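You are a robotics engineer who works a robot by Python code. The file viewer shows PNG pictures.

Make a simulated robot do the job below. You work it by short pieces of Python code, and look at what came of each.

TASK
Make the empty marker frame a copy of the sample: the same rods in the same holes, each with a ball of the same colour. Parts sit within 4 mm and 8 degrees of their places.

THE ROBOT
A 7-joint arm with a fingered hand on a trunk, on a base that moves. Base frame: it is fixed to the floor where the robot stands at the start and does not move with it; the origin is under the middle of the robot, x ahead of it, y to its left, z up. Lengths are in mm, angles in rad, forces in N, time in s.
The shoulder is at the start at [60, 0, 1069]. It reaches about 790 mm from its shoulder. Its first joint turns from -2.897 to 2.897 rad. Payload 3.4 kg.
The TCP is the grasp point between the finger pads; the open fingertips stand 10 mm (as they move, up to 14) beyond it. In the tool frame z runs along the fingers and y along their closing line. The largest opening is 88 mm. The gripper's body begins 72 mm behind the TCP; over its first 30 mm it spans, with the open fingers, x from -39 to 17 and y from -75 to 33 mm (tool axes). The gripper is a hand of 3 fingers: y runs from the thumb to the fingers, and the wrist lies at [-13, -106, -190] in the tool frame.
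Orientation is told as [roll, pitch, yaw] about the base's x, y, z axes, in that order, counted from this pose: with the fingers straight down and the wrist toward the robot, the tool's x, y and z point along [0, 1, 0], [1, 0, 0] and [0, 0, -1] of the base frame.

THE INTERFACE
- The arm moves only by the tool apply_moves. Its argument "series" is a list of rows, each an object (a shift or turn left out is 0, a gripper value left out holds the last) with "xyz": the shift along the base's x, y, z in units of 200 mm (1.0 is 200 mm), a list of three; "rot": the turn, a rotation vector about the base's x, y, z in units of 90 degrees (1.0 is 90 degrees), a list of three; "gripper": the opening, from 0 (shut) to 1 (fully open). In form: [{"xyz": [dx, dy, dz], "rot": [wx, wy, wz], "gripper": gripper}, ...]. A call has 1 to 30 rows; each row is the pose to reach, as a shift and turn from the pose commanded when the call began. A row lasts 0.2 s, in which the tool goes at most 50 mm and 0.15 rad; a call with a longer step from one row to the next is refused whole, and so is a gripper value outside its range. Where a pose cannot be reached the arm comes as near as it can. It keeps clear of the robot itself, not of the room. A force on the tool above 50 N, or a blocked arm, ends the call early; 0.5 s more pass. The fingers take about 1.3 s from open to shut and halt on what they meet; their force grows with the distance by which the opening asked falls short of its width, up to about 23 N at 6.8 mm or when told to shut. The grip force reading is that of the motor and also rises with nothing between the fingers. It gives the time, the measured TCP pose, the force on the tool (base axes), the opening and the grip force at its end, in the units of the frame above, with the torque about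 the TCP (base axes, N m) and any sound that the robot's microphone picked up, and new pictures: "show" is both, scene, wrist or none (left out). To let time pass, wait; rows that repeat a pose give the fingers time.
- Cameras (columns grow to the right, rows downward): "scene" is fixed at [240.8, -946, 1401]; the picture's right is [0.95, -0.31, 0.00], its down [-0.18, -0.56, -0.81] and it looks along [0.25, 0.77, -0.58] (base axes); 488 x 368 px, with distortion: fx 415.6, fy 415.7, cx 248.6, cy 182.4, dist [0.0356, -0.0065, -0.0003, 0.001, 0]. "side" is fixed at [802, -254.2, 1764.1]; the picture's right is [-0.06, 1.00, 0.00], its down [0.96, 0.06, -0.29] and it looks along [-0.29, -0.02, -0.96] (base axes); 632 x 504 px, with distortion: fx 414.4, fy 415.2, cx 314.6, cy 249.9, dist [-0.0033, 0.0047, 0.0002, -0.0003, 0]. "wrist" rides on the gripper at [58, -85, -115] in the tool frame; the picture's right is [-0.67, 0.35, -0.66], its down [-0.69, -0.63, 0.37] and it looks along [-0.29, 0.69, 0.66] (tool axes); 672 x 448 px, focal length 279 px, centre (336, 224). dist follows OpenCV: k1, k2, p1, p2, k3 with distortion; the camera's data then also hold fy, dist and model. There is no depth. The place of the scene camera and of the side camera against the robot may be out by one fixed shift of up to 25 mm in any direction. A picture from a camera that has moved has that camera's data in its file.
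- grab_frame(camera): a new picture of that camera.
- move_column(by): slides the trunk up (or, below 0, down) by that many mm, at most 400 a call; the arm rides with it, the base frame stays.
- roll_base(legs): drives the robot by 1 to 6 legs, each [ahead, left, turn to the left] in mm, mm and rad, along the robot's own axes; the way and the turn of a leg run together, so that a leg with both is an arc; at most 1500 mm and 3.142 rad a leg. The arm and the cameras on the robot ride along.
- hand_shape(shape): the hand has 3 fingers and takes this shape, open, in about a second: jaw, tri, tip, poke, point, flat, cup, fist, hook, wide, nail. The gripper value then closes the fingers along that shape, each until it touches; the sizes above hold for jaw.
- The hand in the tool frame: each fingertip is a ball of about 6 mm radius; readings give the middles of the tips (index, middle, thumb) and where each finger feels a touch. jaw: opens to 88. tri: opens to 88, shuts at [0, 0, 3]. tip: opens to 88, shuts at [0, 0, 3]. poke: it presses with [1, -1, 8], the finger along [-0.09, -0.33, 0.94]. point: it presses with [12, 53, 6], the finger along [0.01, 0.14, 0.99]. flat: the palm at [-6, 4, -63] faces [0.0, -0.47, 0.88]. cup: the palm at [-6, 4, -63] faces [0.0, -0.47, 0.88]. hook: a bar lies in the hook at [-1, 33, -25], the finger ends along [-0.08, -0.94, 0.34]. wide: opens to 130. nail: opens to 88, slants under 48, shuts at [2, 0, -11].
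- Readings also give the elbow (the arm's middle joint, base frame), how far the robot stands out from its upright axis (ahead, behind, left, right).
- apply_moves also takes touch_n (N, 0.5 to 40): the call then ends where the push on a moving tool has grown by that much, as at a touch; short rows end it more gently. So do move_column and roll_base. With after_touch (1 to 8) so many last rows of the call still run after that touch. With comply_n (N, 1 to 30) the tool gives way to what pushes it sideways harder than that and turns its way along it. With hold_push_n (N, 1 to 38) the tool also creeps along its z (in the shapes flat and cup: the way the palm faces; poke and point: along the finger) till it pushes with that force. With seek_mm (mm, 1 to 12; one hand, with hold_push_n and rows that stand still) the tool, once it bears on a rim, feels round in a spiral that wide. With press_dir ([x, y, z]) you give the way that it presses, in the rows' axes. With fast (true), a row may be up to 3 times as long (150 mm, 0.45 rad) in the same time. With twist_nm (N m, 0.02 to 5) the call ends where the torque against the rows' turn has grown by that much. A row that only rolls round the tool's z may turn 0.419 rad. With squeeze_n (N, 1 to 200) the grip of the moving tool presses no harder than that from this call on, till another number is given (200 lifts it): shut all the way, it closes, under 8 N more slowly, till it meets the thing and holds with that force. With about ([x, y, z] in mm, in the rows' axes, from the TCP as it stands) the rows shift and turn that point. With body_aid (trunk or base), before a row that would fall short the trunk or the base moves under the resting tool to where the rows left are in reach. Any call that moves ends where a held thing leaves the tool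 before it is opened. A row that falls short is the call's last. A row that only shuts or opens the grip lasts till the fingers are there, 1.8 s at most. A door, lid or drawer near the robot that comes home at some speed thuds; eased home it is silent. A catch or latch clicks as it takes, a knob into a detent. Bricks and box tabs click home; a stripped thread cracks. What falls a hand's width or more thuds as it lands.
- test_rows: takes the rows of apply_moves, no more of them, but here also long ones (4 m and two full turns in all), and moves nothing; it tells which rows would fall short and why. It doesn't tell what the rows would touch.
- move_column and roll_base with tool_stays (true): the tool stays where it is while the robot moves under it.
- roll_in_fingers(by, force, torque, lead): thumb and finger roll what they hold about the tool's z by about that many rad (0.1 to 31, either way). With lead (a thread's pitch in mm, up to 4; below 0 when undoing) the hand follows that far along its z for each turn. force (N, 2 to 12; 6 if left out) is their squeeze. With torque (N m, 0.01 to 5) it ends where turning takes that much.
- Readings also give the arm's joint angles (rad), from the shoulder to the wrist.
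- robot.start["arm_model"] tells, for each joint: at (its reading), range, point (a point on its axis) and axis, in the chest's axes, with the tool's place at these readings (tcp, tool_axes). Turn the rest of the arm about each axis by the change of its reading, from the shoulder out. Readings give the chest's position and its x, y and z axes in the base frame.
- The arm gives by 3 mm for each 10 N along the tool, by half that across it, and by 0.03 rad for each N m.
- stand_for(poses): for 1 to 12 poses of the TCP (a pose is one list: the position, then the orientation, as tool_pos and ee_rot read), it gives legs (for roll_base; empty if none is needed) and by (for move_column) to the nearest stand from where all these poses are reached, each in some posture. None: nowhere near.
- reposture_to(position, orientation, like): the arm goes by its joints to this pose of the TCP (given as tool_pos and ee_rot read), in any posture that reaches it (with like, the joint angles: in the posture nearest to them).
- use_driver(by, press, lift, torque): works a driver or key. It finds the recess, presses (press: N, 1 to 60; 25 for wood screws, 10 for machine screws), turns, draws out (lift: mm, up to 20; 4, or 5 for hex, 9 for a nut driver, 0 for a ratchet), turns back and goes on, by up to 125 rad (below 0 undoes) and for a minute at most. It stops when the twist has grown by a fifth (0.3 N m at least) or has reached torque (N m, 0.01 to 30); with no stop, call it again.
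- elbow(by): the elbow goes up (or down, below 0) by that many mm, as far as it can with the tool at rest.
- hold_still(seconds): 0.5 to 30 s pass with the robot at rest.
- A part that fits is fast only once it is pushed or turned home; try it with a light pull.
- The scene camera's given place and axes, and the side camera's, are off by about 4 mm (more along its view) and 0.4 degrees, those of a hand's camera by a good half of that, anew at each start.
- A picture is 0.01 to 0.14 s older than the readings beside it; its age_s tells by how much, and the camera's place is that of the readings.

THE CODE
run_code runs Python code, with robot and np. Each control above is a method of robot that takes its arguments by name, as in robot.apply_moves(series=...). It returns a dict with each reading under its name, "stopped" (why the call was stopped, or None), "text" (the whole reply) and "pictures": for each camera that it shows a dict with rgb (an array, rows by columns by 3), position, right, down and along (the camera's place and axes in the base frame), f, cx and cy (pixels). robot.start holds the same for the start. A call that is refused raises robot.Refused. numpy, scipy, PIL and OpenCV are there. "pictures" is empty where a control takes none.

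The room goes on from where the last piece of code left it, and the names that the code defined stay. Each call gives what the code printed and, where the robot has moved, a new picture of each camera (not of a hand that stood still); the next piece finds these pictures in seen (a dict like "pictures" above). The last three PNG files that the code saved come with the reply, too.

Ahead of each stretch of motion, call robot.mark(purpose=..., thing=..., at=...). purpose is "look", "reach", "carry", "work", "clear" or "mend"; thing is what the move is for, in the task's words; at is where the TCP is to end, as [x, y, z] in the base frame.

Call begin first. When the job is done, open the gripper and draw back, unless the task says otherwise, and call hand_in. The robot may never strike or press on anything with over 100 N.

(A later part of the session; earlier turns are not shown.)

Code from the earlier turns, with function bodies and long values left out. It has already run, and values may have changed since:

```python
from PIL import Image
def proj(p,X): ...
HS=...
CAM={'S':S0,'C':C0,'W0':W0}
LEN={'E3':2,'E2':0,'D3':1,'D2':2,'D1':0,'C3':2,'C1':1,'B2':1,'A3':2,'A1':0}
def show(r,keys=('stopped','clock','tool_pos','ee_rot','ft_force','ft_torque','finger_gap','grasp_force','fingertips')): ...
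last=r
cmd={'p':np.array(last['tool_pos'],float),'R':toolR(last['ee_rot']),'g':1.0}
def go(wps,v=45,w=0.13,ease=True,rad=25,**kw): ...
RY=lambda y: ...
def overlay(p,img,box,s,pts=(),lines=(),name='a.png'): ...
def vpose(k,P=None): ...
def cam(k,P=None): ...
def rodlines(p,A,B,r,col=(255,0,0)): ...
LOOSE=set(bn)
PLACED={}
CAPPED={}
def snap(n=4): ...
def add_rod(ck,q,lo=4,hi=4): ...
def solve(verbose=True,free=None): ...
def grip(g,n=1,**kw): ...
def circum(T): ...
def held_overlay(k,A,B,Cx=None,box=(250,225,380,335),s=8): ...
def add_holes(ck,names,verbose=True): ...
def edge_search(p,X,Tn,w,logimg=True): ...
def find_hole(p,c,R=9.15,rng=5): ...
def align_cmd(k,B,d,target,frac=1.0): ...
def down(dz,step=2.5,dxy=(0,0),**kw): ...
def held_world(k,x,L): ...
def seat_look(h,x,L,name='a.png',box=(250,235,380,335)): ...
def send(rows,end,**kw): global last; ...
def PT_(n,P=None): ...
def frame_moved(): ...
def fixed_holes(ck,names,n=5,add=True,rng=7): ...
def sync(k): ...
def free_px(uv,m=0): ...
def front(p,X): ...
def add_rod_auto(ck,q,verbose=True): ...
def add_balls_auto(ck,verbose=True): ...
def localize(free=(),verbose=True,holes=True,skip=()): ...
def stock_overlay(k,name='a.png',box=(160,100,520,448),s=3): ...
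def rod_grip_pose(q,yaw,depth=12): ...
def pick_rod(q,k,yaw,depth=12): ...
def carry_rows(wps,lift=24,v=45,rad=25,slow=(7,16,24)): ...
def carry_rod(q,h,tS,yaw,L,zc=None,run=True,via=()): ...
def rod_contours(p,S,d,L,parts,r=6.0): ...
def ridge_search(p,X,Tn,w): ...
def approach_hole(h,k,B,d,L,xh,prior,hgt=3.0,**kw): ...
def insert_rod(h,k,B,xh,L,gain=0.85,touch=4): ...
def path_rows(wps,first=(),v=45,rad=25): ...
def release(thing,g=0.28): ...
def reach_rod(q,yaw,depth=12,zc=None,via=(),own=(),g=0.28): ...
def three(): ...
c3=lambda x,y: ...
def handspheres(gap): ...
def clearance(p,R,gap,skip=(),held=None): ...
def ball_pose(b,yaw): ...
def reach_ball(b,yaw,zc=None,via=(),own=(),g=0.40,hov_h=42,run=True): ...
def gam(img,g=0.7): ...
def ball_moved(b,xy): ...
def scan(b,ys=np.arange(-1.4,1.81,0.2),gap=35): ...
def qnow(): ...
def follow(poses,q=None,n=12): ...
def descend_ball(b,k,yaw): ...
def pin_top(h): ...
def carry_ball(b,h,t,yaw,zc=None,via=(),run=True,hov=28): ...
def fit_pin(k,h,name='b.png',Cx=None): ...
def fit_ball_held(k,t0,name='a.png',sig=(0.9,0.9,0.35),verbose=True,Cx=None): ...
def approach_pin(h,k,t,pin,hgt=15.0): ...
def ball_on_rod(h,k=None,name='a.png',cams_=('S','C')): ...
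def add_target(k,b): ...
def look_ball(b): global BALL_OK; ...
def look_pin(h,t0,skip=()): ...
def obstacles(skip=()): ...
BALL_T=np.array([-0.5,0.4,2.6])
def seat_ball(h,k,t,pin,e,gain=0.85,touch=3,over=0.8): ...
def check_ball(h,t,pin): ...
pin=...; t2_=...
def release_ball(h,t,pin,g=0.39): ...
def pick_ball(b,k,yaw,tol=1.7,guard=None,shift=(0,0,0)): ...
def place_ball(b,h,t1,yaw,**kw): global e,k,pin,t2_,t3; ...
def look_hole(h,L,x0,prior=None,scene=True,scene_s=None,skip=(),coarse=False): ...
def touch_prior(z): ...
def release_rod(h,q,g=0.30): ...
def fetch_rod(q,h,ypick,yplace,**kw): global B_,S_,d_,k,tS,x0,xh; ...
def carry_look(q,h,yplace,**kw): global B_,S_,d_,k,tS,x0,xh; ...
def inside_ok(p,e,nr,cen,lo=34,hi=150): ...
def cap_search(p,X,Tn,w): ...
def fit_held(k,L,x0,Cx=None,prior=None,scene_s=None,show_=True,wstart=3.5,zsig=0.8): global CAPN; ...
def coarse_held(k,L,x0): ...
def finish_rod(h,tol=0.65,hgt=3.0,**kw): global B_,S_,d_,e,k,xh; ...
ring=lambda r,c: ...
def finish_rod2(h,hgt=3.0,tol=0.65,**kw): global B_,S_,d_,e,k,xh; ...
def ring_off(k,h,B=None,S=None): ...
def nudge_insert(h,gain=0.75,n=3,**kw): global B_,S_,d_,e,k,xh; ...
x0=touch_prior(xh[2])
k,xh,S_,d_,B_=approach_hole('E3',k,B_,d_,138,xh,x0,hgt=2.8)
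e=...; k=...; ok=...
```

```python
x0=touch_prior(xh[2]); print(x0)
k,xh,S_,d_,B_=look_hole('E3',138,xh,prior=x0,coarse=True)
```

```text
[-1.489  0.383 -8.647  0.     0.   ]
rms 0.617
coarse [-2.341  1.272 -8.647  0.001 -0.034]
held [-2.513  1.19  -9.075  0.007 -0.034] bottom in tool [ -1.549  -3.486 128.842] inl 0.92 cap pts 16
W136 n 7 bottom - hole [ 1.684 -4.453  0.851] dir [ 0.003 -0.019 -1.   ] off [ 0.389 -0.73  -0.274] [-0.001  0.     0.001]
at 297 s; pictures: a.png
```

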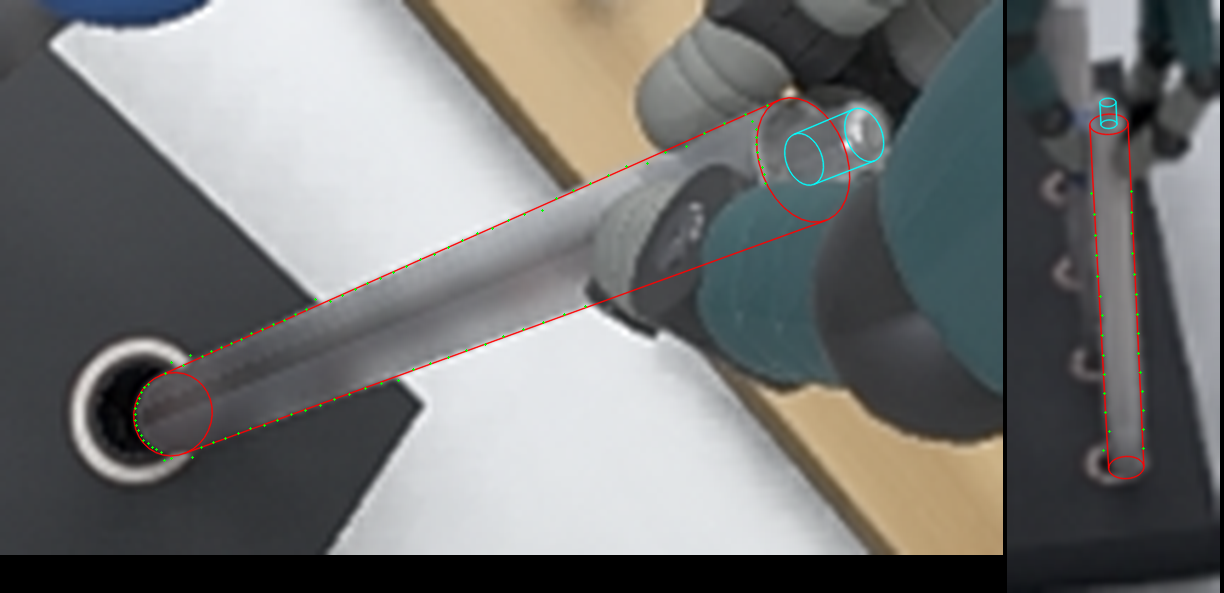

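```python
robot.mark(purpose='mend',thing='long rod into hole E3',at=[float(v) for v in cmd['p']+[-1.3,2.5,-19]])
sync(k); dd=d_*np.array([0.6,0.6,1]); dd/=np.linalg.norm(dd)
pn,Rn=align_cmd(k,B_,dd,PT_('hE3')+[0,0,2.0]); r=go([(pn,Rn,None)],v=8,w=0.04); show(r)
k,xh,S_,d_,B_=look_hole('E3',138,xh,prior=x0); e=B_-PT_('hE3'); Image.open('a.png').save('b.png')
if CAPN>=9 and np.hypot(*d_[:2])<0.025:
    if np.hypot(*e[:2])<0.65:
        k,e=insert_rod('E3',k,B_,xh,138,gain=0.45,touch=3); ok=e[2]<-17.3
    else: ok=nudge_insert('E3',n=2)
    print(ok)
```

```text
stopped: None | clock: 297.1 | tool_pos: [433.5, -228.2, 908.0] | ee_rot: [-0.015, -0.033, -0.101] | ft_force: [0.6, 0.1, -0.4] | ft_torque: [0.01, -0.03, 0.0] | finger_gap: 4.1 | grasp_force: 7.0 | fingertips: [[5.1, 6.4, 2.7], [-8.3, 7.5, 3.0], [1.1, -10.2, 2.1]]
rms 0.631
held [-2.251  1.006 -9.535 -0.004 -0.037] bottom in tool [ -2.774  -4.029 128.372] inl 0.95 cap pts 17
W137 n 8 bottom - hole [-1.488 -1.054  1.824] dir [-0.005 -0.02  -1.   ] off [-0.432  0.346 -0.653] [-0.002  0.003 -0.001]
stopped: None | clock: 297.9 | tool_pos: [435.4, -226.9, 907.1] | ee_rot: [-0.015, -0.033, -0.101] | ft_force: [-1.0, -0.5, -0.9] | ft_torque: [-0.01, 0.0, 0.0] | finger_gap: 4.1 | grasp_force: 7.2 | fingertips: [[5.1, 6.4, 2.7], [-8.3, 7.5, 3.0], [1.1, -10.2, 2.1]]
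rms 0.658
held [-2.273  1.091 -9.436 -0.003 -0.037] bottom in tool [ -2.719  -4.055 128.467] inl 0.95 cap pts 18
W138 n 8 bottom - hole [-0.803  0.166  1.792] dir [-0.006 -0.019 -1.   ] off [-0.406  0.295  0.292] [0.001 0.    0.   ]
stopped: None | clock: 298.3 | tool_pos: [435.4, -226.9, 907.0] | ee_rot: [-0.015, -0.033, -0.101] | ft_force: [-0.5, -0.1, -1.5] | ft_torque: [0.0, 0.02, 0.01] | finger_gap: 2.7 | grasp_force: 5.3 | fingertips: [[4.9, 6.5, 3.9], [-10.2, 6.7, 3.3], [1.1, -10.4, 3.6]]
rms 0.655
held [-2.461  1.864 -8.563  0.014 -0.054] bottom in tool [ -0.577  -5.57  129.224] inl 0.93 cap pts 16
W139 n 8 bottom - hole [-1.932  2.507  0.836] dir [-0.021 -0.    -1.   ] off [-0.359  0.173  0.077] [-0. -0.  0.]
NOT INSERTED
False
at 298 s; pictures: scene, wrist, side, a.png, b.png
```

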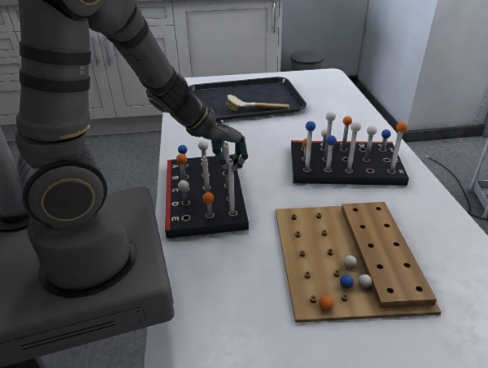

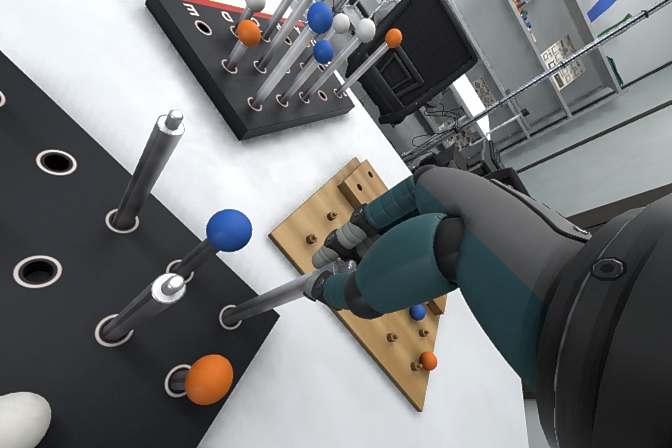

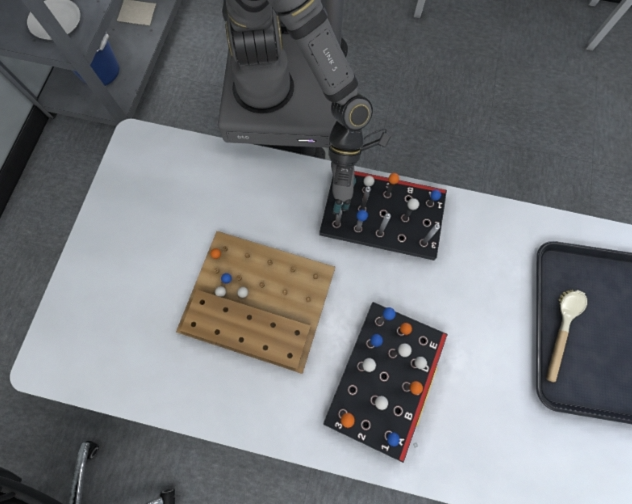

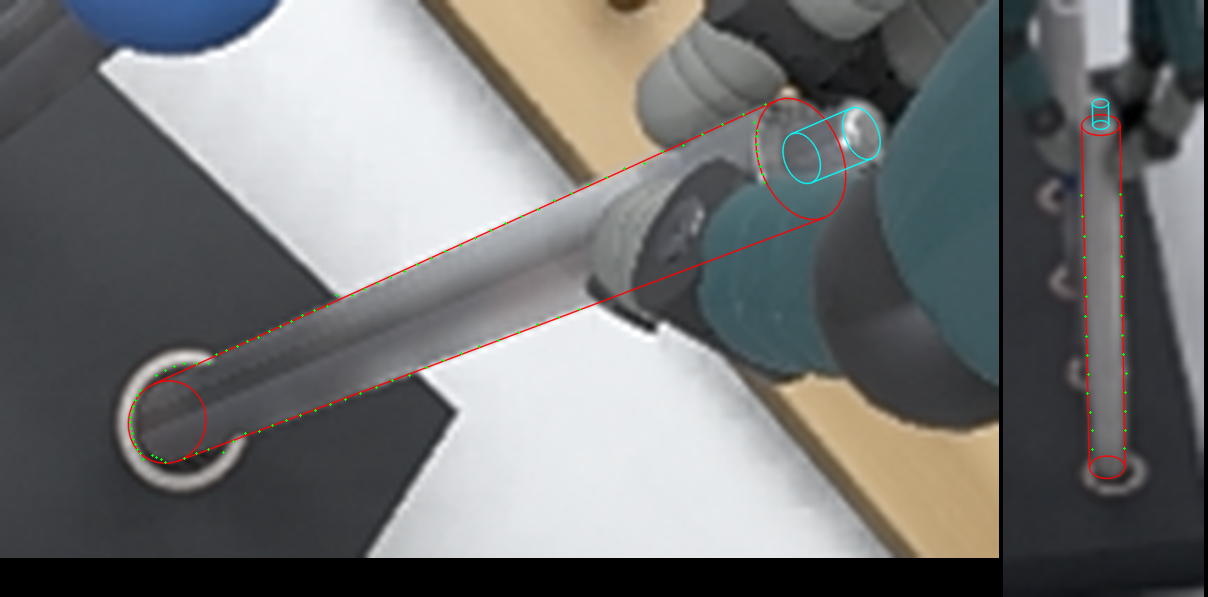

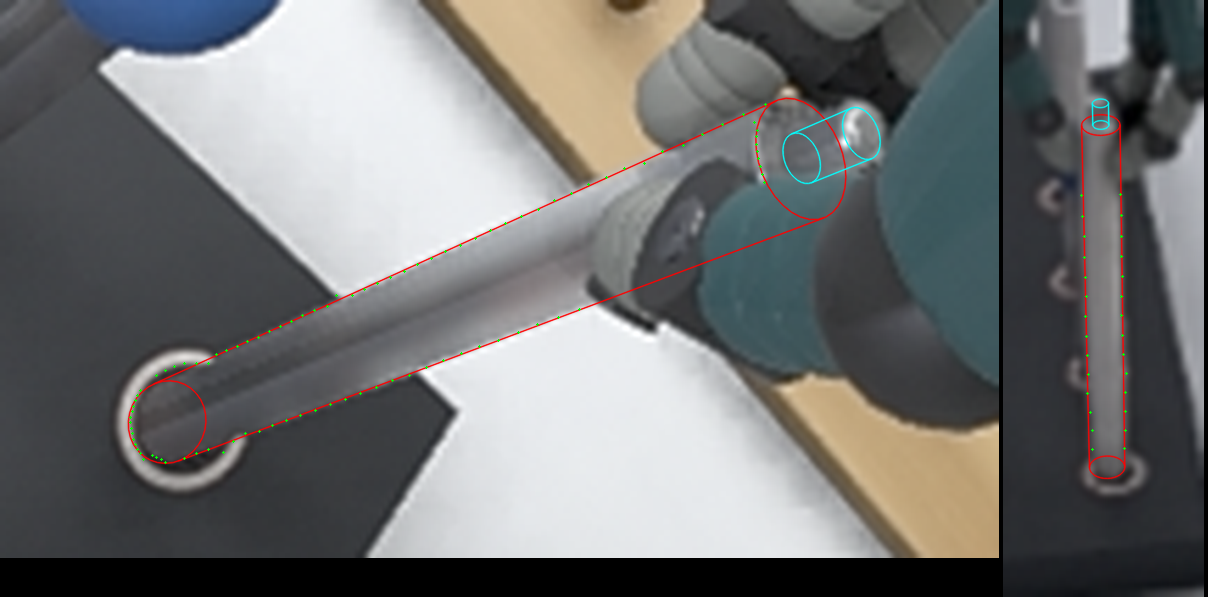

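```python
def insert_rod(h,k,B,xh,L,gain=0.85,touch=4):
    sync(k); e=B-PT_('h'+h); dz=e[2]+18+1.2; dxy=-e[:2]*gain
    zs=[e[2]*0.5,e[2]+1.6,e[2]+2.4]+list(np.linspace(e[2]+5.5,dz-2.5,4))+[dz-1.2,dz]
    rows=[{'xyz':[float(dxy[0]/200),float(dxy[1]/200),float(-z/200)]} for z in zs]
    robot.mark(purpose='work',thing=['short','medium','long'][LEN[h]]+' rod into hole '+h,at=[float(v) for v in cmd['p']+[dxy[0],dxy[1],-dz]])
    r=send(rows,(cmd['p']+[dxy[0],dxy[1],-dz],cmd['R'],cmd['g']),touch_n=touch); show(r); print(r.get('touch'))
    k=snap(); add_holes(k,[q for q in HS if q!=h and q not in PLACED],False); solve(False,free=['v'+k])
    S,d,Bn=held_world(k,xh,L); hh=PT_('h'+h); print(k,'shoulder',S-hh,'bottom',Bn-hh,'off',vpose(k)[0]-cmd['p'])
    pw=cam(k); top=hh+[0,0,L-18]; uv=proj(pw,[hh,top+[0,0,8]]); 
    overlay(pw,CAM[k]['rgb'],(uv[:,0].min()-25,uv[:,1].min()-25,uv[:,0].max()+25,uv[:,1].max()+25),6,[],rodlines(pw,hh,top,6)+rodlines(pw,top,top+[0,0,8],2.5,(0,255,255)),'a.png')
    return k,Bn-hh
x0=touch_prior(xh[2]); print(x0)
ok=nudge_insert('E3',gain=0.9,n=2); print(ok)
```

```text
[-2.305  1.461 -8.563  0.     0.   ]
stopped: None | clock: 298.9 | tool_pos: [437.6, -229.4, 907.6] | ee_rot: [-0.015, -0.033, -0.101] | ft_force: [0.0, -0.5, -0.4] | ft_torque: [-0.01, -0.02, 0.01] | finger_gap: 3.4 | grasp_force: 5.1 | fingertips: [[5.2, 6.7, 3.3], [-10.2, 6.7, 3.3], [1.1, -10.4, 3.6]]
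rms 0.634
held [-2.512  2.02  -8.413  0.015 -0.054] bottom in tool [ -0.488  -5.452 129.369] inl 0.96 cap pts 18
W140 n 8 bottom - hole [0.971 0.189 1.389] dir [-0.021  0.001 -1.   ] off [ 1.052 -0.203 -0.068] [ 0.001  0.    -0.   ]
stopped: None | clock: 299.5 | tool_pos: [436.8, -229.8, 908.0] | ee_rot: [-0.015, -0.033, -0.101] | ft_force: [-0.9, 0.0, -0.5] | ft_torque: [0.01, -0.02, 0.0] | finger_gap: 3.4 | grasp_force: 5.0 | fingertips: [[5.2, 6.7, 3.3], [-10.2, 6.7, 3.3], [1.1, -10.4, 3.6]]
rms 0.639
held [-2.46   1.96  -8.475  0.015 -0.055] bottom in tool [ -0.437  -5.633 129.301] inl 0.94 cap pts 18
W141 n 8 bottom - hole [ 0.248 -0.025  1.892] dir [-0.022  0.001 -1.   ] off [-0.016 -0.115  0.231] [-0. -0. -0.]
stopped: None | clock: 301.9 | tool_pos: [437.4, -230.6, 886.5] | ee_rot: [-0.015, -0.033, -0.101] | ft_force: [0.5, 0.2, 1.0] | ft_torque: [-0.04, -0.02, 0.01] | finger_gap: 4.3 | grasp_force: 6.9 | fingertips: [[4.9, 5.9, 3.3], [-8.4, 7.0, 3.6], [0.5, -9.4, 1.8]]
[[2.2, 3.7, 4.6], [-6.0, 4.2, 2.6], [-1.1, -5.6, 3.1]]
rms 0.681
W142 shoulder [  2.858  -0.651 118.325] bottom [ -0.204  -0.429 -19.641] off [-0.253 -0.506 -0.44 ]
True
at 302 s; pictures: scene, wrist, side, b.png, a.png
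```

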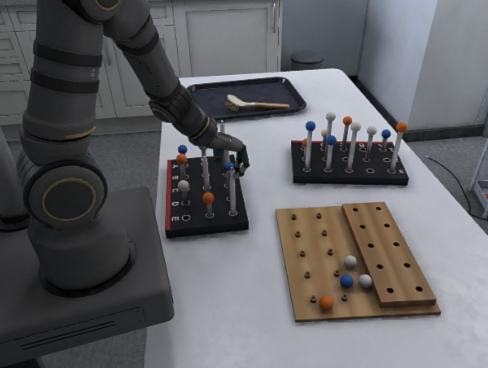

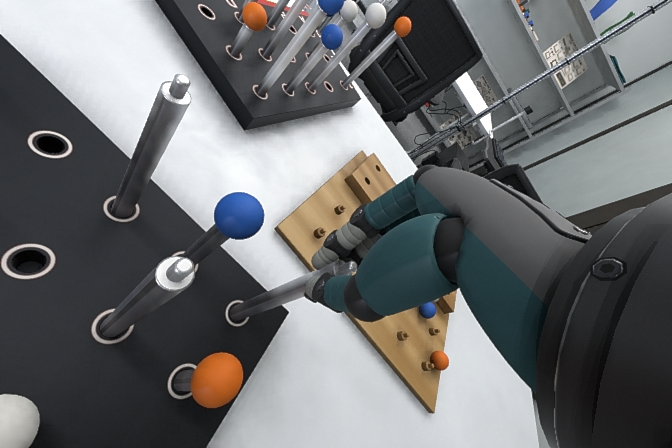

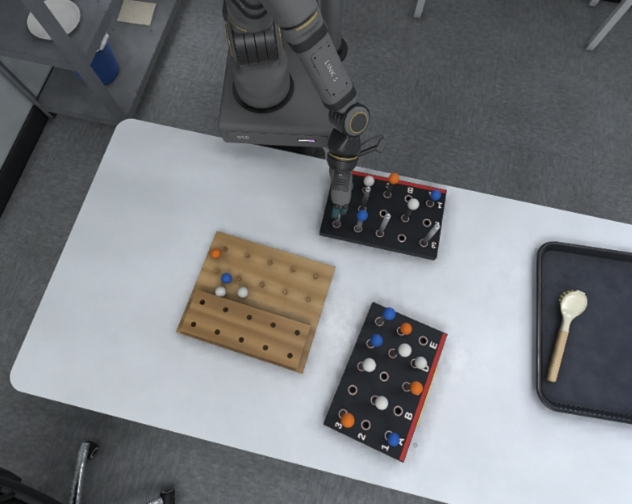

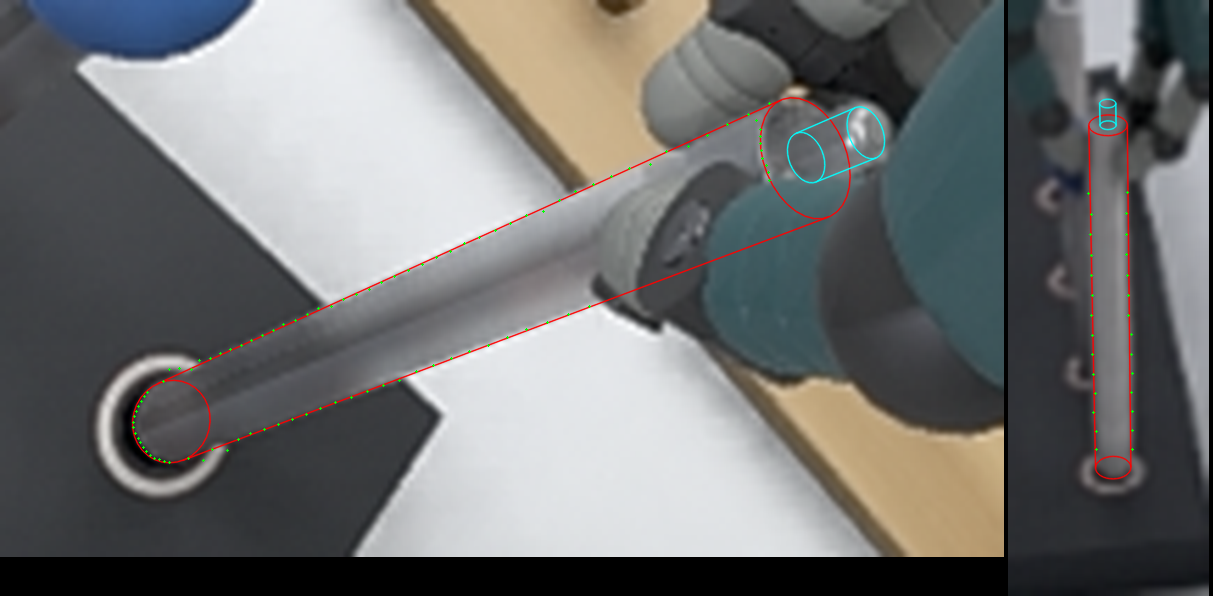

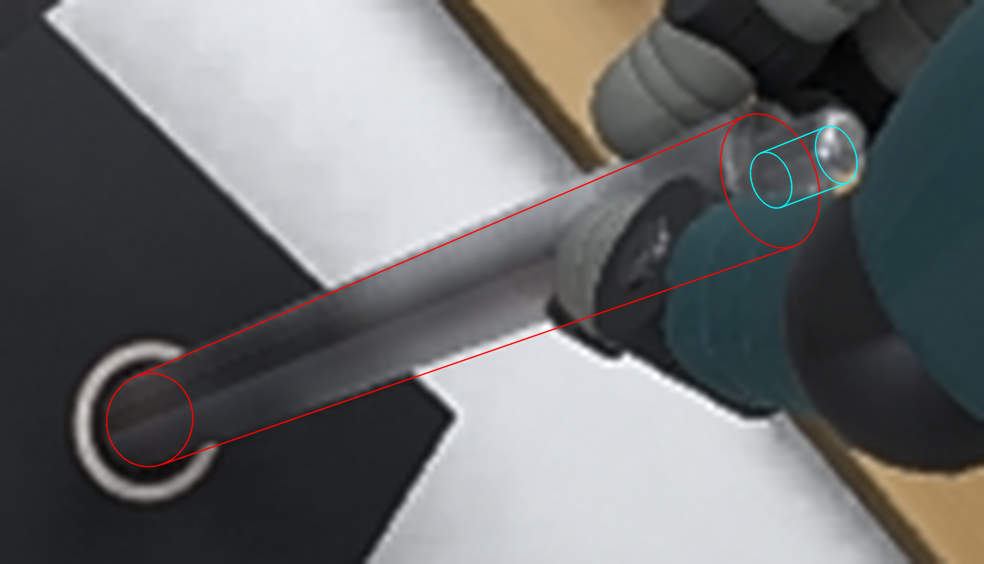

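```python
ok=release_rod('E3','f5')
scan('o3',np.arange(0.7,1.41,0.05)); scan('w3',np.arange(1.1,1.81,0.05))
L0=set(LOOSE); LOOSE.difference_update({'w3','w4','o3'}); scan('b3',np.arange(-0.8,1.81,0.1)); LOOSE.update(L0)
for b,yaw,h,yp in [('o3',1.0,'A3',1.3),('o3',1.0,'A3',1.0),('w3',1.3,'C3',1.5)]:
    pg,Rg=ball_pose(b,yaw); R=RY(yp); hv=pin_top(h)+[0,0,31]; print(b,yaw,h,yp)
    follow([(np.r_[cmd['p'][:2],945],cmd['R']),(pg+[0,0,102],Rg),(pg,Rg),(pg+[0,0,75],Rg),(hv+[0,0,22],R),(hv-[0,0,25],R)],n=25)
```

```text
stopped: None | clock: 303.3 | tool_pos: [437.4, -230.6, 886.4] | ee_rot: [-0.015, -0.033, -0.101] | ft_force: [-0.7, 0.2, -0.6] | ft_torque: [0.0, -0.03, 0.0] | finger_gap: 23.9 | grasp_force: 0.0 | fingertips: [[4.8, 18.6, 3.1], [-9.0, 19.0, 4.3], [-0.3, -20.3, 3.6]]
rms 0.618
free True rod in tool [ -2.209  -0.861 -10.07 ]
o3 0.70:6p9 0.75:7p9 0.80:8p9 0.85:9p9 0.90:10p9 0.95:11p9 1.00:12p4 1.05:11p4 1.10:10p4 1.15:9p4 1.20:8p4 1.25:7p4 1.30:6p4 1.35:5p4 1.40:4p4
w3 1.10:4bl 1.15:6bl 1.20:7bl 1.25:9bl 1.30:10w4 1.35:9w4 1.40:9w4 1.45:8w4 1.50:8w4 1.55:7w4 1.60:7w4 1.65:7w4 1.70:7w4 1.75:8w4 1.80:8w4
b3 -0.80:5p8 -0.70:8p8 -0.60:9bl -0.50:9bl -0.40:8bl -0.30:6bl -0.20:6bl -0.10:5bl -0.00:5bl 0.10:5bl 0.20:5bl 0.30:6bl 0.40:7bl 0.50:5p9 0.60:3p9 0.70:2p9 0.80:0p9 0.90:-0p9 1.00:-0p9 1.10:-0p9 1.20:0p8 1.30:-1p8 1.40:-3p8 1.50:-4p8 1.60:-3p8 1.70:-2p8 1.80:-1p8
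o3 1.0 A3 1.3
[ 437. -230.  945.] [-0.17 -0.    0.67  2.38 -1.07  0.62  1.79] err 0.0 min|q6| 0.62
[ 528. -531.  876.] [-1.64 -1.14 -1.86  1.88 -0.61  0.78 -1.1 ] err 0.0 min|q6| 0.02
[ 528. -531.  774.] [-1.74 -1.33 -2.07  1.81 -0.73  0.63 -1.18] err 0.0 min|q6| 0.63
[ 528. -531.  849.] [-1.67 -1.19 -1.92  1.88 -0.64  0.74 -1.12] err 0.0 min|q6| 0.63
[473. -11. 958.] [-2.81 -1.35 -1.57  1.84 -1.59  0.65  0.34] err 0.282 min|q6| 0.37
[473. -11. 911.] [-2.81 -1.42 -1.66  1.86 -1.73  0.58  0.39] err 0.298 min|q6| 0.58
o3 1.0 A3 1.0
[ 437. -230.  945.] [-0.17 -0.    0.67  2.38 -1.07  0.62  1.79] err 0.0 min|q6| 0.62
[ 528. -531.  876.] [-1.64 -1.14 -1.86  1.88 -0.61  0.78 -1.1 ] err 0.0 min|q6| 0.02
[ 528. -531.  774.] [-1.74 -1.33 -2.07  1.81 -0.73  0.63 -1.18] err 0.0 min|q6| 0.63
[ 528. -531.  849.] [-1.67 -1.19 -1.92  1.88 -0.64  0.74 -1.12] err 0.0 min|q6| 0.63
[473. -11. 958.] [-2.81 -1.33 -1.57  1.9  -1.83  0.72  0.8 ] err 0.305 min|q6| 0.23
[473. -11. 911.] [-2.81 -1.42 -1.66  1.92 -1.98  0.67  0.85] err 0.322 min|q6| 0.67
w3 1.3 C3 1.5
[ 437. -230.  945.] [-0.17 -0.    0.67  2.38 -1.07  0.62  1.79] err 0.0 min|q6| 0.62
[ 623. -453.  876.] [ 0.35  0.82  0.12  1.4  -2.48 -1.04  1.19] err 0.0 min|q6| 0.02
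[ 623. -453.  774.] [ 0.36  1.08  0.14  1.32 -2.45 -0.9   1.07] err 0.0 min|q6| 0.9
[ 623. -453.  849.] [ 0.36  0.88  0.13  1.39 -2.47 -0.99  1.16] err 0.0 min|q6| 0.9
[ 454. -122.  958.] [-0.21  0.32  0.4   1.93 -2.45 -0.62  1.7 ] err 0.0 min|q6| 0.62
[ 454. -122.  911.] [-0.18  0.44  0.43  1.96 -2.39 -0.5   1.57] err 0.0 min|q6| 0.5
at 304 s; pictures: scene, wrist, side, c.png
```

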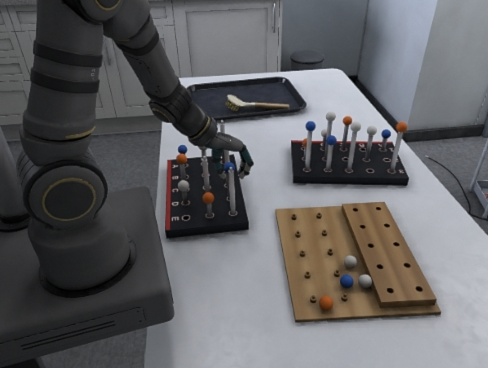

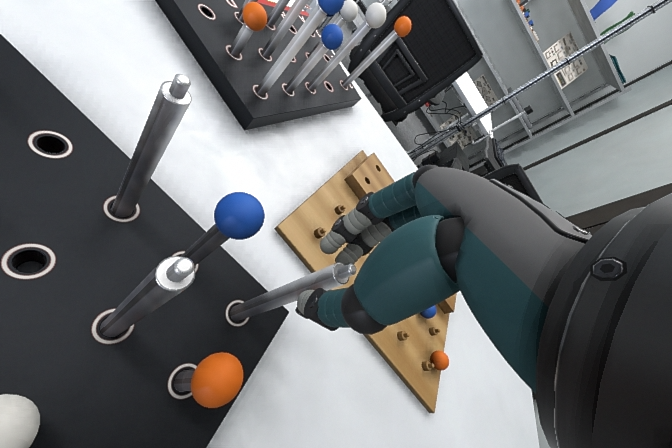

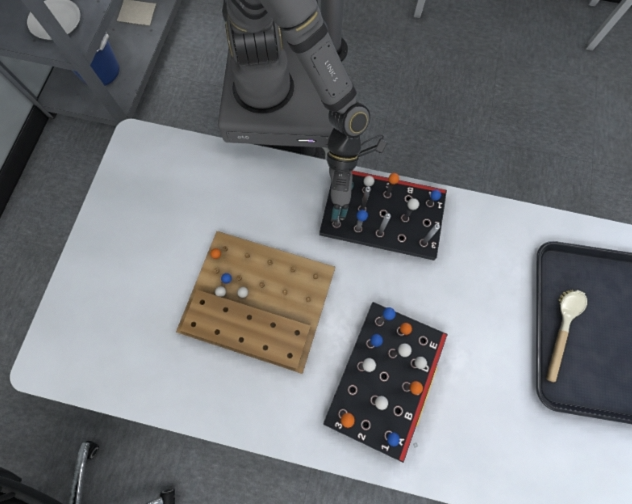

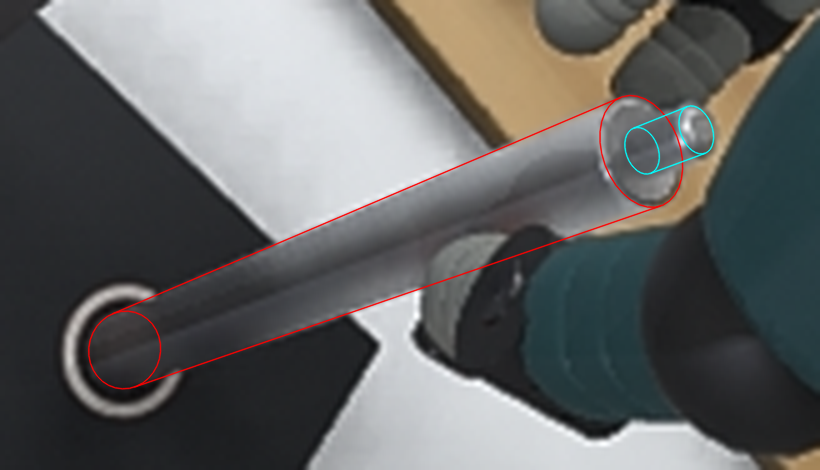

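```python
def chain(items,first_via):
    P=[(np.r_[cmd['p'][:2],945],cmd['R'])]+first_via
    for b,yaw,h,yp,v1,v2 in items:
        pg,Rg=ball_pose(b,yaw); R=RY(yp); hv=pin_top(h)+[0,0,31]
        P+=[(pg+[0,0,102],Rg),(pg,Rg),(pg+[0,0,75],Rg)]+v1+[(hv+[0,0,22],R),(hv-[0,0,25],R),(hv+[0,0,30],R)]+v2
    return follow(P,n=20)
A=lambda p,y:(np.array(p,float),RY(y))
q=chain([('w3',1.3,'C3',1.5,[],[]),('w4',1.5,'D2',1.5,[],[]),('o3',1.0,'A3',1.5,[],[A((640,-330,950),0.9)]),('b3',0.4,'E3',1.3,[],[])],[A((600,-330,945),0.1),A((630,-420,920),0.8)])
```

```text
[ 437. -230.  945.] [-0.17 -0.    0.67  2.38 -1.07  0.62  1.79] err 0.0 min|q6| 0.62
[ 600. -330.  945.] [ 0.31  0.33  0.58  2.   -0.86  0.3   0.85] err 0.0 min|q6| 0.3
[ 630. -420.  920.] [ 1.05  1.04  1.26  1.69 -0.72  0.65 -0.53] err 0.0 min|q6| 0.27
[ 623. -453.  876.] [ 1.01  1.36  1.33  1.4  -0.71  1.05 -1.18] err 0.0 min|q6| 0.67
[ 623. -453.  774.] [ 0.95  1.55  1.2   1.32 -0.79  0.93 -1.29] err 0.0 min|q6| 0.93
[ 623. -453.  849.] [ 1.    1.4   1.29  1.39 -0.73  1.01 -1.2 ] err 0.0 min|q6| 0.93
[ 454. -122.  958.] [ 0.52  0.9   1.43  1.92 -0.71  0.63 -0.41] err 0.0 min|q6| 0.63
[ 454. -122.  911.] [ 0.46  0.95  1.3   1.96 -0.78  0.51 -0.4 ] err 0.0 min|q6| 0.51
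[ 454. -122.  966.] [ 0.53  0.9   1.45  1.92 -0.7   0.65 -0.41] err 0.0 min|q6| 0.52
[ 624. -507.  876.] [ 0.95  1.44  1.36  1.11 -0.71  1.34 -1.49] err 0.0 min|q6| 0.66
[ 624. -507.  774.] [ 0.9   1.62  1.26  1.02 -0.77  1.23 -1.61] err 0.0 min|q6| 1.23
[ 624. -507.  849.] [ 0.94  1.48  1.33  1.1  -0.73  1.31 -1.51] err 0.0 min|q6| 1.24
[ 390. -168.  958.] [ 0.85  0.8   1.64  2.26 -0.65  0.53 -0.39] err 0.0 min|q6| 0.53
[ 390. -168.  911.] [ 0.74  0.8   1.44  2.3  -0.72  0.38 -0.38] err 0.0 min|q6| 0.38
[ 390. -168.  966.] [ 0.87  0.8   1.67  2.25 -0.64  0.55 -0.39] err 0.0 min|q6| 0.39
[ 528. -531.  876.] [ 1.53  1.25  1.36  1.88 -0.76  0.85 -1.  ] err 0.0 min|q6| 0.56
[ 528. -531.  774.] [ 1.45  1.42  1.14  1.81 -0.89  0.69 -1.08] err 0.0 min|q6| 0.69
[ 528. -531.  849.] [ 1.51  1.29  1.3   1.88 -0.8   0.8  -1.02] err 0.0 min|q6| 0.7
[473. -11. 958.] [ 0.04  1.02  1.26  1.5  -0.81  0.72 -0.29] err 0.0 min|q6| 0.53
[473. -11. 911.] [ 0.01  1.08  1.18  1.53 -0.86  0.62 -0.28] err 0.0 min|q6| 0.62
[473. -11. 966.] [ 0.04  1.01  1.27  1.49 -0.8   0.74 -0.29] err 0.0 min|q6| 0.62
[ 640. -330.  950.] [ 0.83  1.01  1.28  1.6  -0.74  0.7  -0.43] err 0.0 min|q6| 0.65
[ 590. -496.  876.] [ 1.2   0.83  1.05  1.97 -0.79  0.29 -0.18] err 0.0 min|q6| 0.29
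[ 590. -496.  774.] [ 0.93  0.97  0.69  1.9  -0.89  0.02 -0.12] err 0.0 min|q6| 0.02
[ 590. -496.  849.] [ 1.13  0.86  0.95  1.96 -0.83  0.21 -0.16] err 0.0 min|q6| 0.03
[ 435. -232.  958.] [ 1.1   0.84  1.67  2.29 -0.7   0.56 -0.37] err 0.0 min|q6| 0.23
[ 435. -232.  911.] [ 0.99  0.83  1.47  2.32 -0.78  0.41 -0.37] err 0.0 min|q6| 0.41
[ 435. -232.  966.] [ 1.11  0.85  1.7   2.28 -0.68  0.58 -0.37] err 0.0 min|q6| 0.41
at 304 s; pictures: none, as the robot has not moved
```

```python
k=reach_ball('w3',1.3,own=['E3'],zc=946,via=[((595,-330,946),0.1),((628,-420,920),0.8)],g=0.39); print(last['joint angles'],last['elbow'])
```

```text
17 [(29.2, 'w3'), (33.7, 'w4'), (33.9, 'b3'), (34.3, 'block')] every row is in reach
stopped: None | clock: 308.4 | tool_pos: [622.9, -451.4, 815.2] | ee_rot: [0.001, 0.001, 1.301] | ft_force: [-0.3, 0.2, 0.2] | ft_torque: [-0.03, -0.03, -0.02] | finger_gap: 31.7 | grasp_force: 0.1 | fingertips: [[5.3, 23.2, 3.3], [-9.2, 22.5, 4.3], [-0.4, -24.0, 2.6]]
b3 [-2.  -0.8] | w4 [-1.9 -1. ] | sD3 [-0.7 -0. ] | sD2 [-0.6 -0. ] | sC3 [-0.9 -0.1] | sC1 [-0.5 -0. ] | sB2 [-1.2  0.2] | sA3 [-1. -0.] | sA1 [-0.7  0. ] | rms 0.387
W144 off [ 0.94  0.73 -0.56] [-0.003  0.     0.   ] d [ 0.788 -0.241  0.653]
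target [ 0.035 -0.176] 12.89 0.65
ball in tool [ 0.23  -0.447 44.046] False
[0.969, 1.457, 1.237, 1.363, -0.747, 0.967, -1.241] [313.9, -627.4, 1092.5]
at 308 s; pictures: scene, wrist, side, b.png
```

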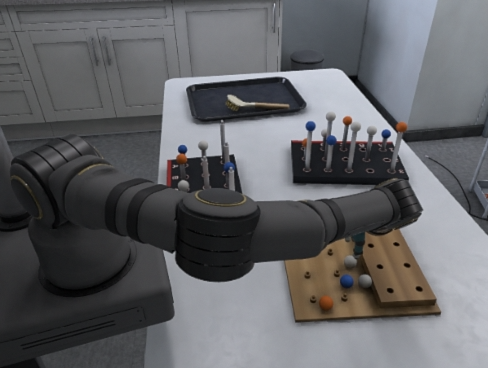

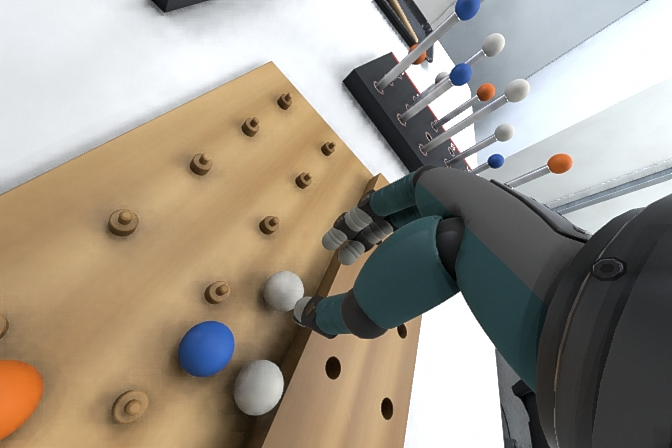

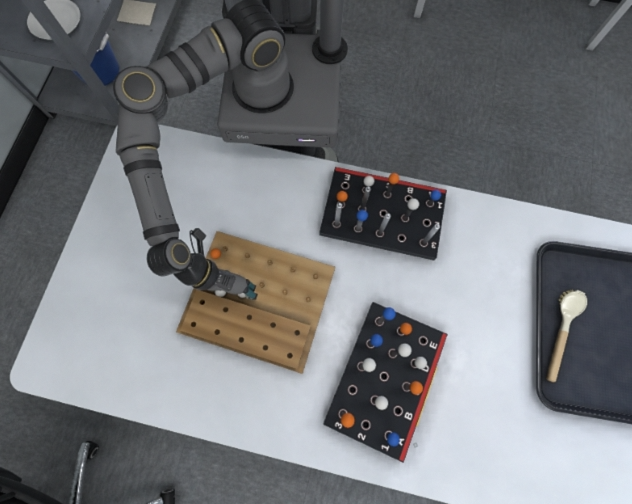

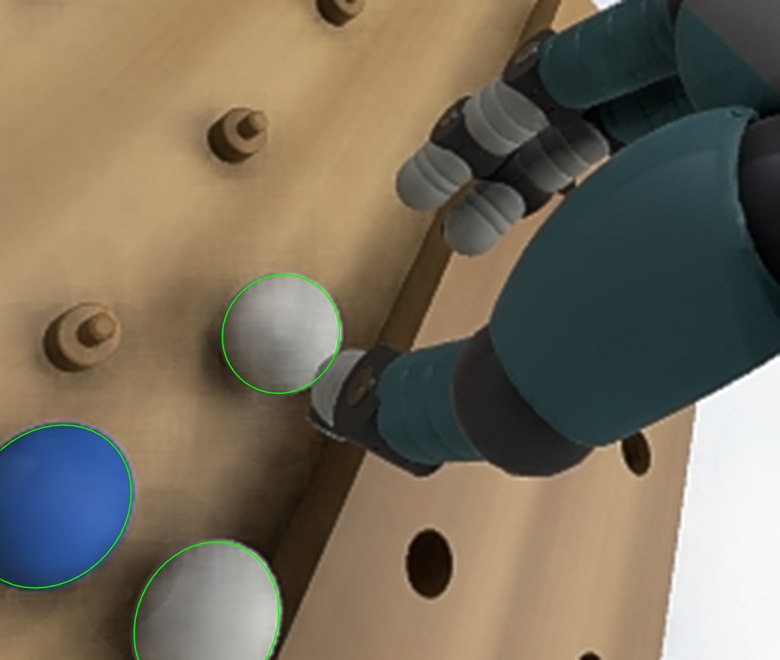

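```python
k,t1,ok=pick_ball('w3',k,1.3,guard=4); print(t1,ok)
if ok:
    sync(k); ok=place_ball('w3','C3',t1,1.4,via=[((560,-310,955),1.35)]); print(ok,last['joint angles'])
```

```text
stopped: None | clock: 310.7 | tool_pos: [621.9, -451.9, 774.1] | ee_rot: [0.001, -0.007, 1.3] | ft_force: [1.0, 0.3, 0.7] | ft_torque: [0.02, -0.04, -0.01] | finger_gap: 31.7 | grasp_force: 0.1 | fingertips: [[5.3, 23.2, 3.3], [-9.2, 22.5, 4.3], [-0.4, -24.0, 2.6]]
rms 0.671
W145 off [-0.58 -0.14  0.67] [ 0.007 -0.001 -0.001] d [ 0.373 -0.299  0.313]
ball in hand [-0.71   0.676  3.28  13.026 12.88 ]
ball in tool [-0.71   0.676  3.28 ]
stopped: None | clock: 312.2 | tool_pos: [621.9, -451.5, 774.2] | ee_rot: [0.001, -0.007, 1.302] | ft_force: [1.1, 0.5, 0.5] | ft_torque: [0.01, 0.0, 0.01] | finger_gap: 18.4 | grasp_force: 3.8 | fingertips: [[5.6, 14.0, 4.1], [-8.1, 13.5, 3.2], [-0.5, -18.9, 1.5]]
[[3.4, 10.2, 3.4], [-8.5, 9.6, 4.4], [-0.2, -14.4, 2.5]]
rms 0.687
W146 off [-0.45  0.14  0.78] [ 0.007 -0.001 -0.   ] d [ 0.481 -0.452  0.268]
ball in hand [-1.007 -0.619  3.332 12.786 12.88 ]
[-1.007 -0.619  3.332] True
15 [(11.9, 'block'), (13.0, 'C3'), (16.2, 'b3'), (16.3, 'w4')] [(13.0, 'C3'), (56.4, 'D3ball'), (61.7, 'D2'), (67.1, 'E3')] every row is in reach
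stopped: None | clock: 316.5 | tool_pos: [453.2, -119.6, 936.7] | ee_rot: [0.0, 0.001, 1.4] | ft_force: [-0.8, 0.1, 0.0] | ft_torque: [-0.02, -0.02, 0.01] | finger_gap: 18.3 | grasp_force: 5.1 | fingertips: [[4.8, 12.6, 4.0], [-8.1, 13.5, 3.2], [-0.5, -18.9, 1.5]]
[[4.5, 9.1, 4.0], [-7.4, 10.0, 3.7], [-0.2, -14.3, 3.2]]
rms 0.676
ball in hand [-1.527 -1.036  3.326 12.973 12.88 ]
pin offset [0.855 0.377 1.56  0.218]
W147 n 7 ball - pin [ 0.582 -0.292 27.924] off [ 0.947  0.599 -0.084] [-0.001 -0.001 -0.001]
stopped: None | clock: 317.7 | tool_pos: [452.0, -120.9, 923.4] | ee_rot: [0.0, 0.001, 1.4] | ft_force: [-0.6, -0.4, -0.7] | ft_torque: [0.02, 0.0, 0.04] | finger_gap: 18.6 | grasp_force: 5.2 | fingertips: [[4.8, 12.6, 4.0], [-8.1, 13.5, 3.2], [-0.5, -18.9, 1.5]]
rms 0.701
ball in hand [-1.399 -0.979  3.313 13.008 12.88 ]
W148 ball - pin [-0.85  -0.076 15.193] off [-0.735 -0.153  0.179]
stopped: None | clock: 319.6 | tool_pos: [454.5, -120.8, 912.2] | ee_rot: [0.0, -0.001, 1.402] | ft_force: [0.4, 0.0, 1.7] | ft_torque: [0.03, 0.01, 0.03] | finger_gap: 17.5 | grasp_force: 5.1 | fingertips: [[4.8, 12.6, 4.0], [-8.1, 13.5, 3.2], [-0.1, -18.2, 3.0]]
[[3.2, 10.3, 4.6], [-8.1, 10.2, 4.6], [-0.2, -14.2, 2.7]]
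rms 0.64
ball in hand [-0.997 -2.038  2.026 12.874 14.766]
W149 ball - pin [-0.23  -1.374  4.659] (seated: 0,0,2.9) off [ 0.476 -0.393  1.276]
False [0.424, 0.819, 1.229, 1.993, -0.696, 0.412, -0.326]
at 320 s; pictures: scene, wrist, side, c.png, b.png, a.png
```

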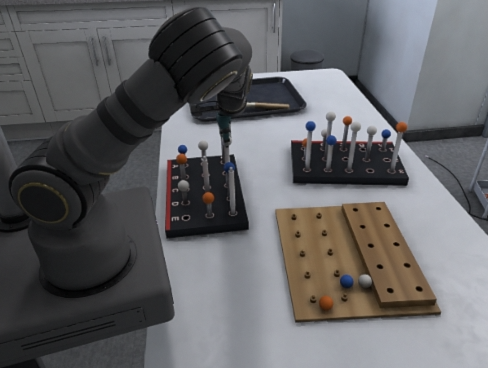

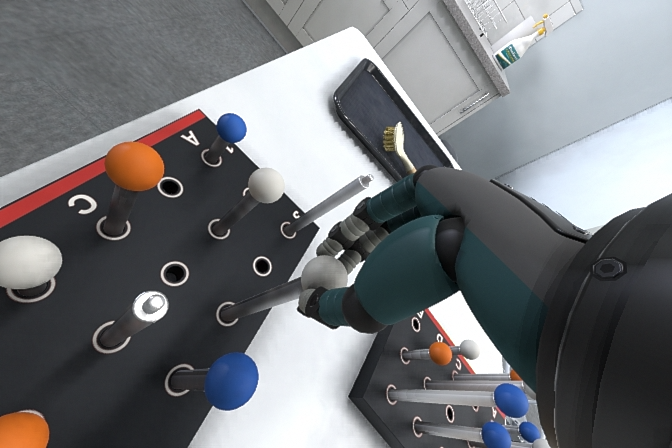

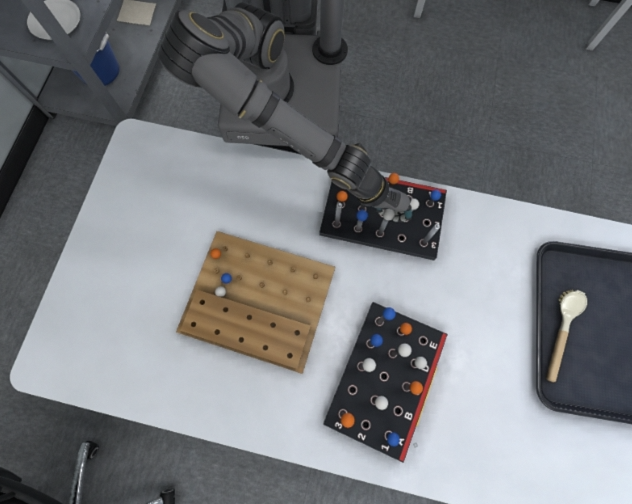

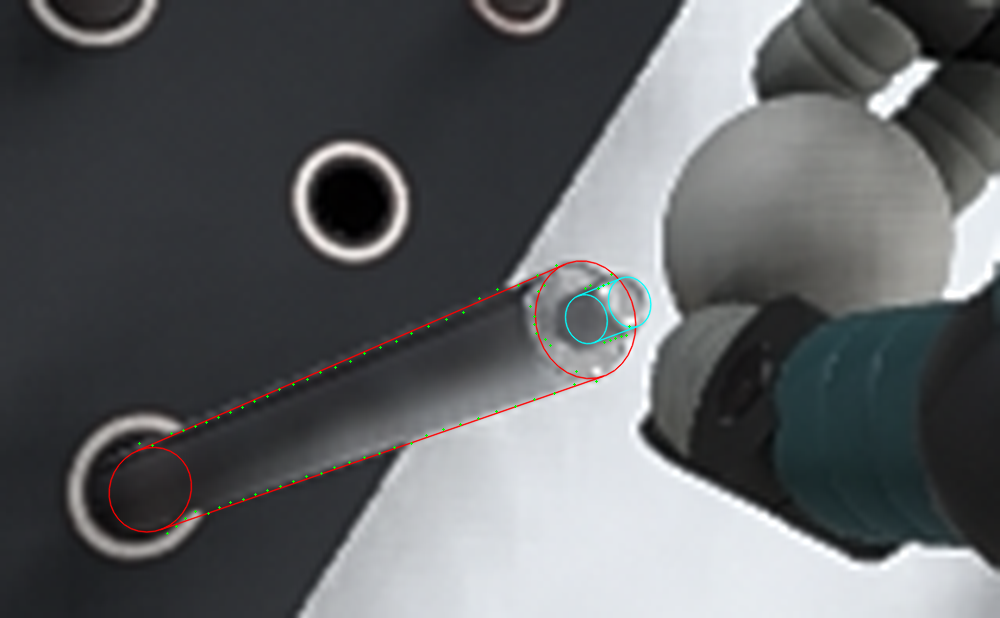

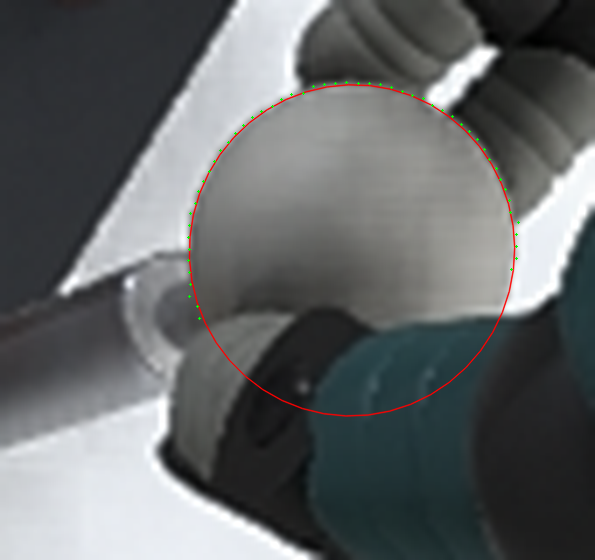

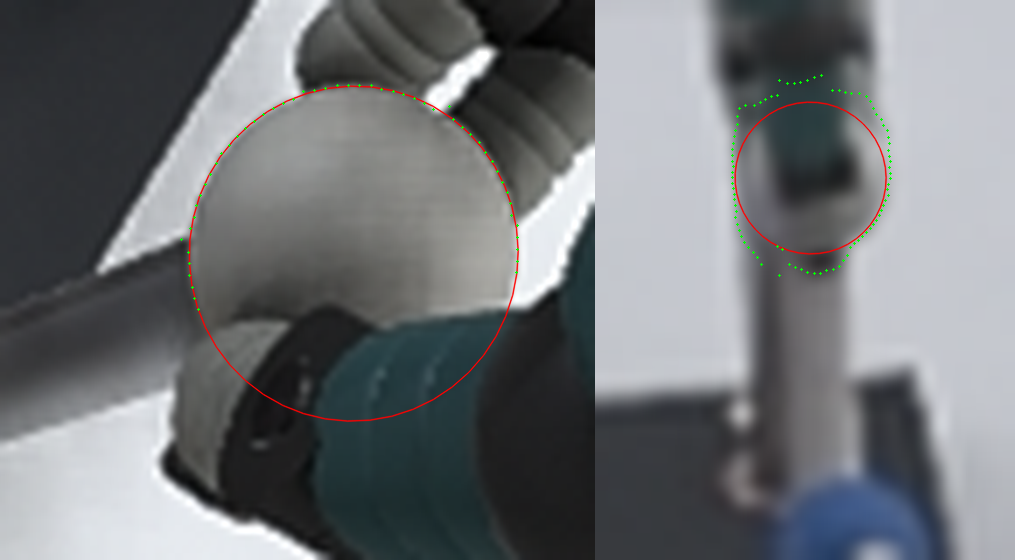

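```python
p4,R4=vpose(k); t3=fit_ball_held(k,t2_,'a.png'); print('ball over hole',p4+R4@t3-PT_('hC3')-[0,0,80], 'pin',pin-pin_top('C3'))
```

```text
ball in hand [-1.646 -1.118  3.292 13.013 12.88 ]
ball over hole [ 1.375 -0.19  51.394] pin [ 0.808  0.387 -0.   ]
at 320 s; pictures: a.png
```

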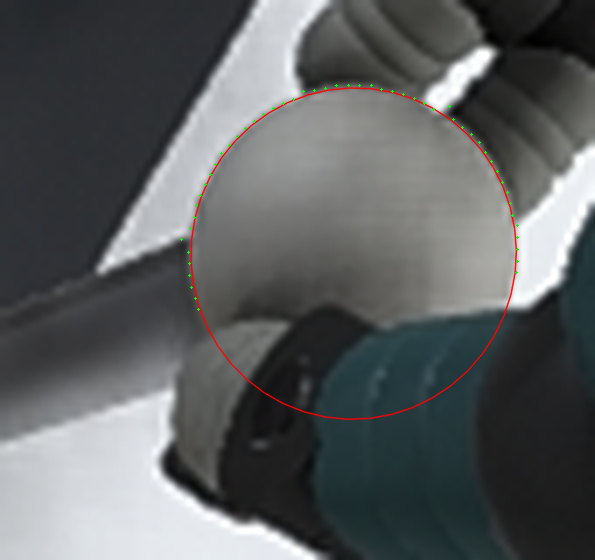

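```python
CAPPED['C3']='w3'; k=release_ball('C3',t3,pin)
print(BALL_T)
for sh in (0,0.5,1.0):
  for y in (1.4,1.45,1.5,1.55):
    p,R=ball_pose('w4',y); p=p+R@[sh,0,0]
    print(sh,y,[clearance(p,R,g_,['w4'])[0] for g_ in (33,26,19)],clearance(p,R,33,['w4'])[1])
```

```text
stopped: None | clock: 321.0 | tool_pos: [453.6, -121.2, 911.1] | ee_rot: [0.0, 0.001, 1.4] | ft_force: [-0.5, -0.2, -0.3] | ft_torque: [-0.02, 0.01, 0.0] | finger_gap: 31.8 | grasp_force: 0.0 | fingertips: [[5.5, 23.0, 3.6], [-8.5, 22.7, 2.9], [0.2, -24.6, 3.2]]
rms 0.658
ball in hand [-1.033 -0.623  3.476 13.039 12.88 ]
ball over hole [ 0.893  0.243 50.368]
[-0.5  0.4  2.6]
0 1.4 [(-0.4, 'block'), (-0.7, 'block'), (-1.0, 'block')] (16.2, 'b3')
0 1.45 [(1.2, 'block'), (0.8, 'block'), (0.3, 'block')] (15.1, 'b3')
0 1.5 [(1.9, 'block'), (1.9, 'block'), (1.3, 'block')] (14.0, 'b3')
0 1.55 [(0.6, 'block'), (1.4, 'block'), (2.1, 'block')] (12.9, 'b3')
0.5 1.4 [(0.1, 'block'), (-0.2, 'block'), (-0.5, 'block')] (15.8, 'b3')
0.5 1.45 [(1.7, 'block'), (1.3, 'block'), (0.8, 'block')] (14.7, 'b3')
0.5 1.5 [(2.4, 'block'), (2.4, 'block'), (1.8, 'block')] (13.6, 'b3')
0.5 1.55 [(1.1, 'block'), (1.8, 'block'), (2.6, 'block')] (12.4, 'b3')
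1.0 1.4 [(0.6, 'block'), (0.3, 'block'), (0.0, 'block')] (15.4, 'b3')
1.0 1.45 [(2.2, 'block'), (1.7, 'block'), (1.3, 'block')] (14.3, 'b3')
1.0 1.5 [(2.9, 'block'), (2.9, 'block'), (2.3, 'block')] (13.1, 'b3')
1.0 1.55 [(1.5, 'block'), (2.3, 'block'), (3.1, 'block')] (12.0, 'b3')
at 321 s; pictures: scene, wrist, side, a.png
```

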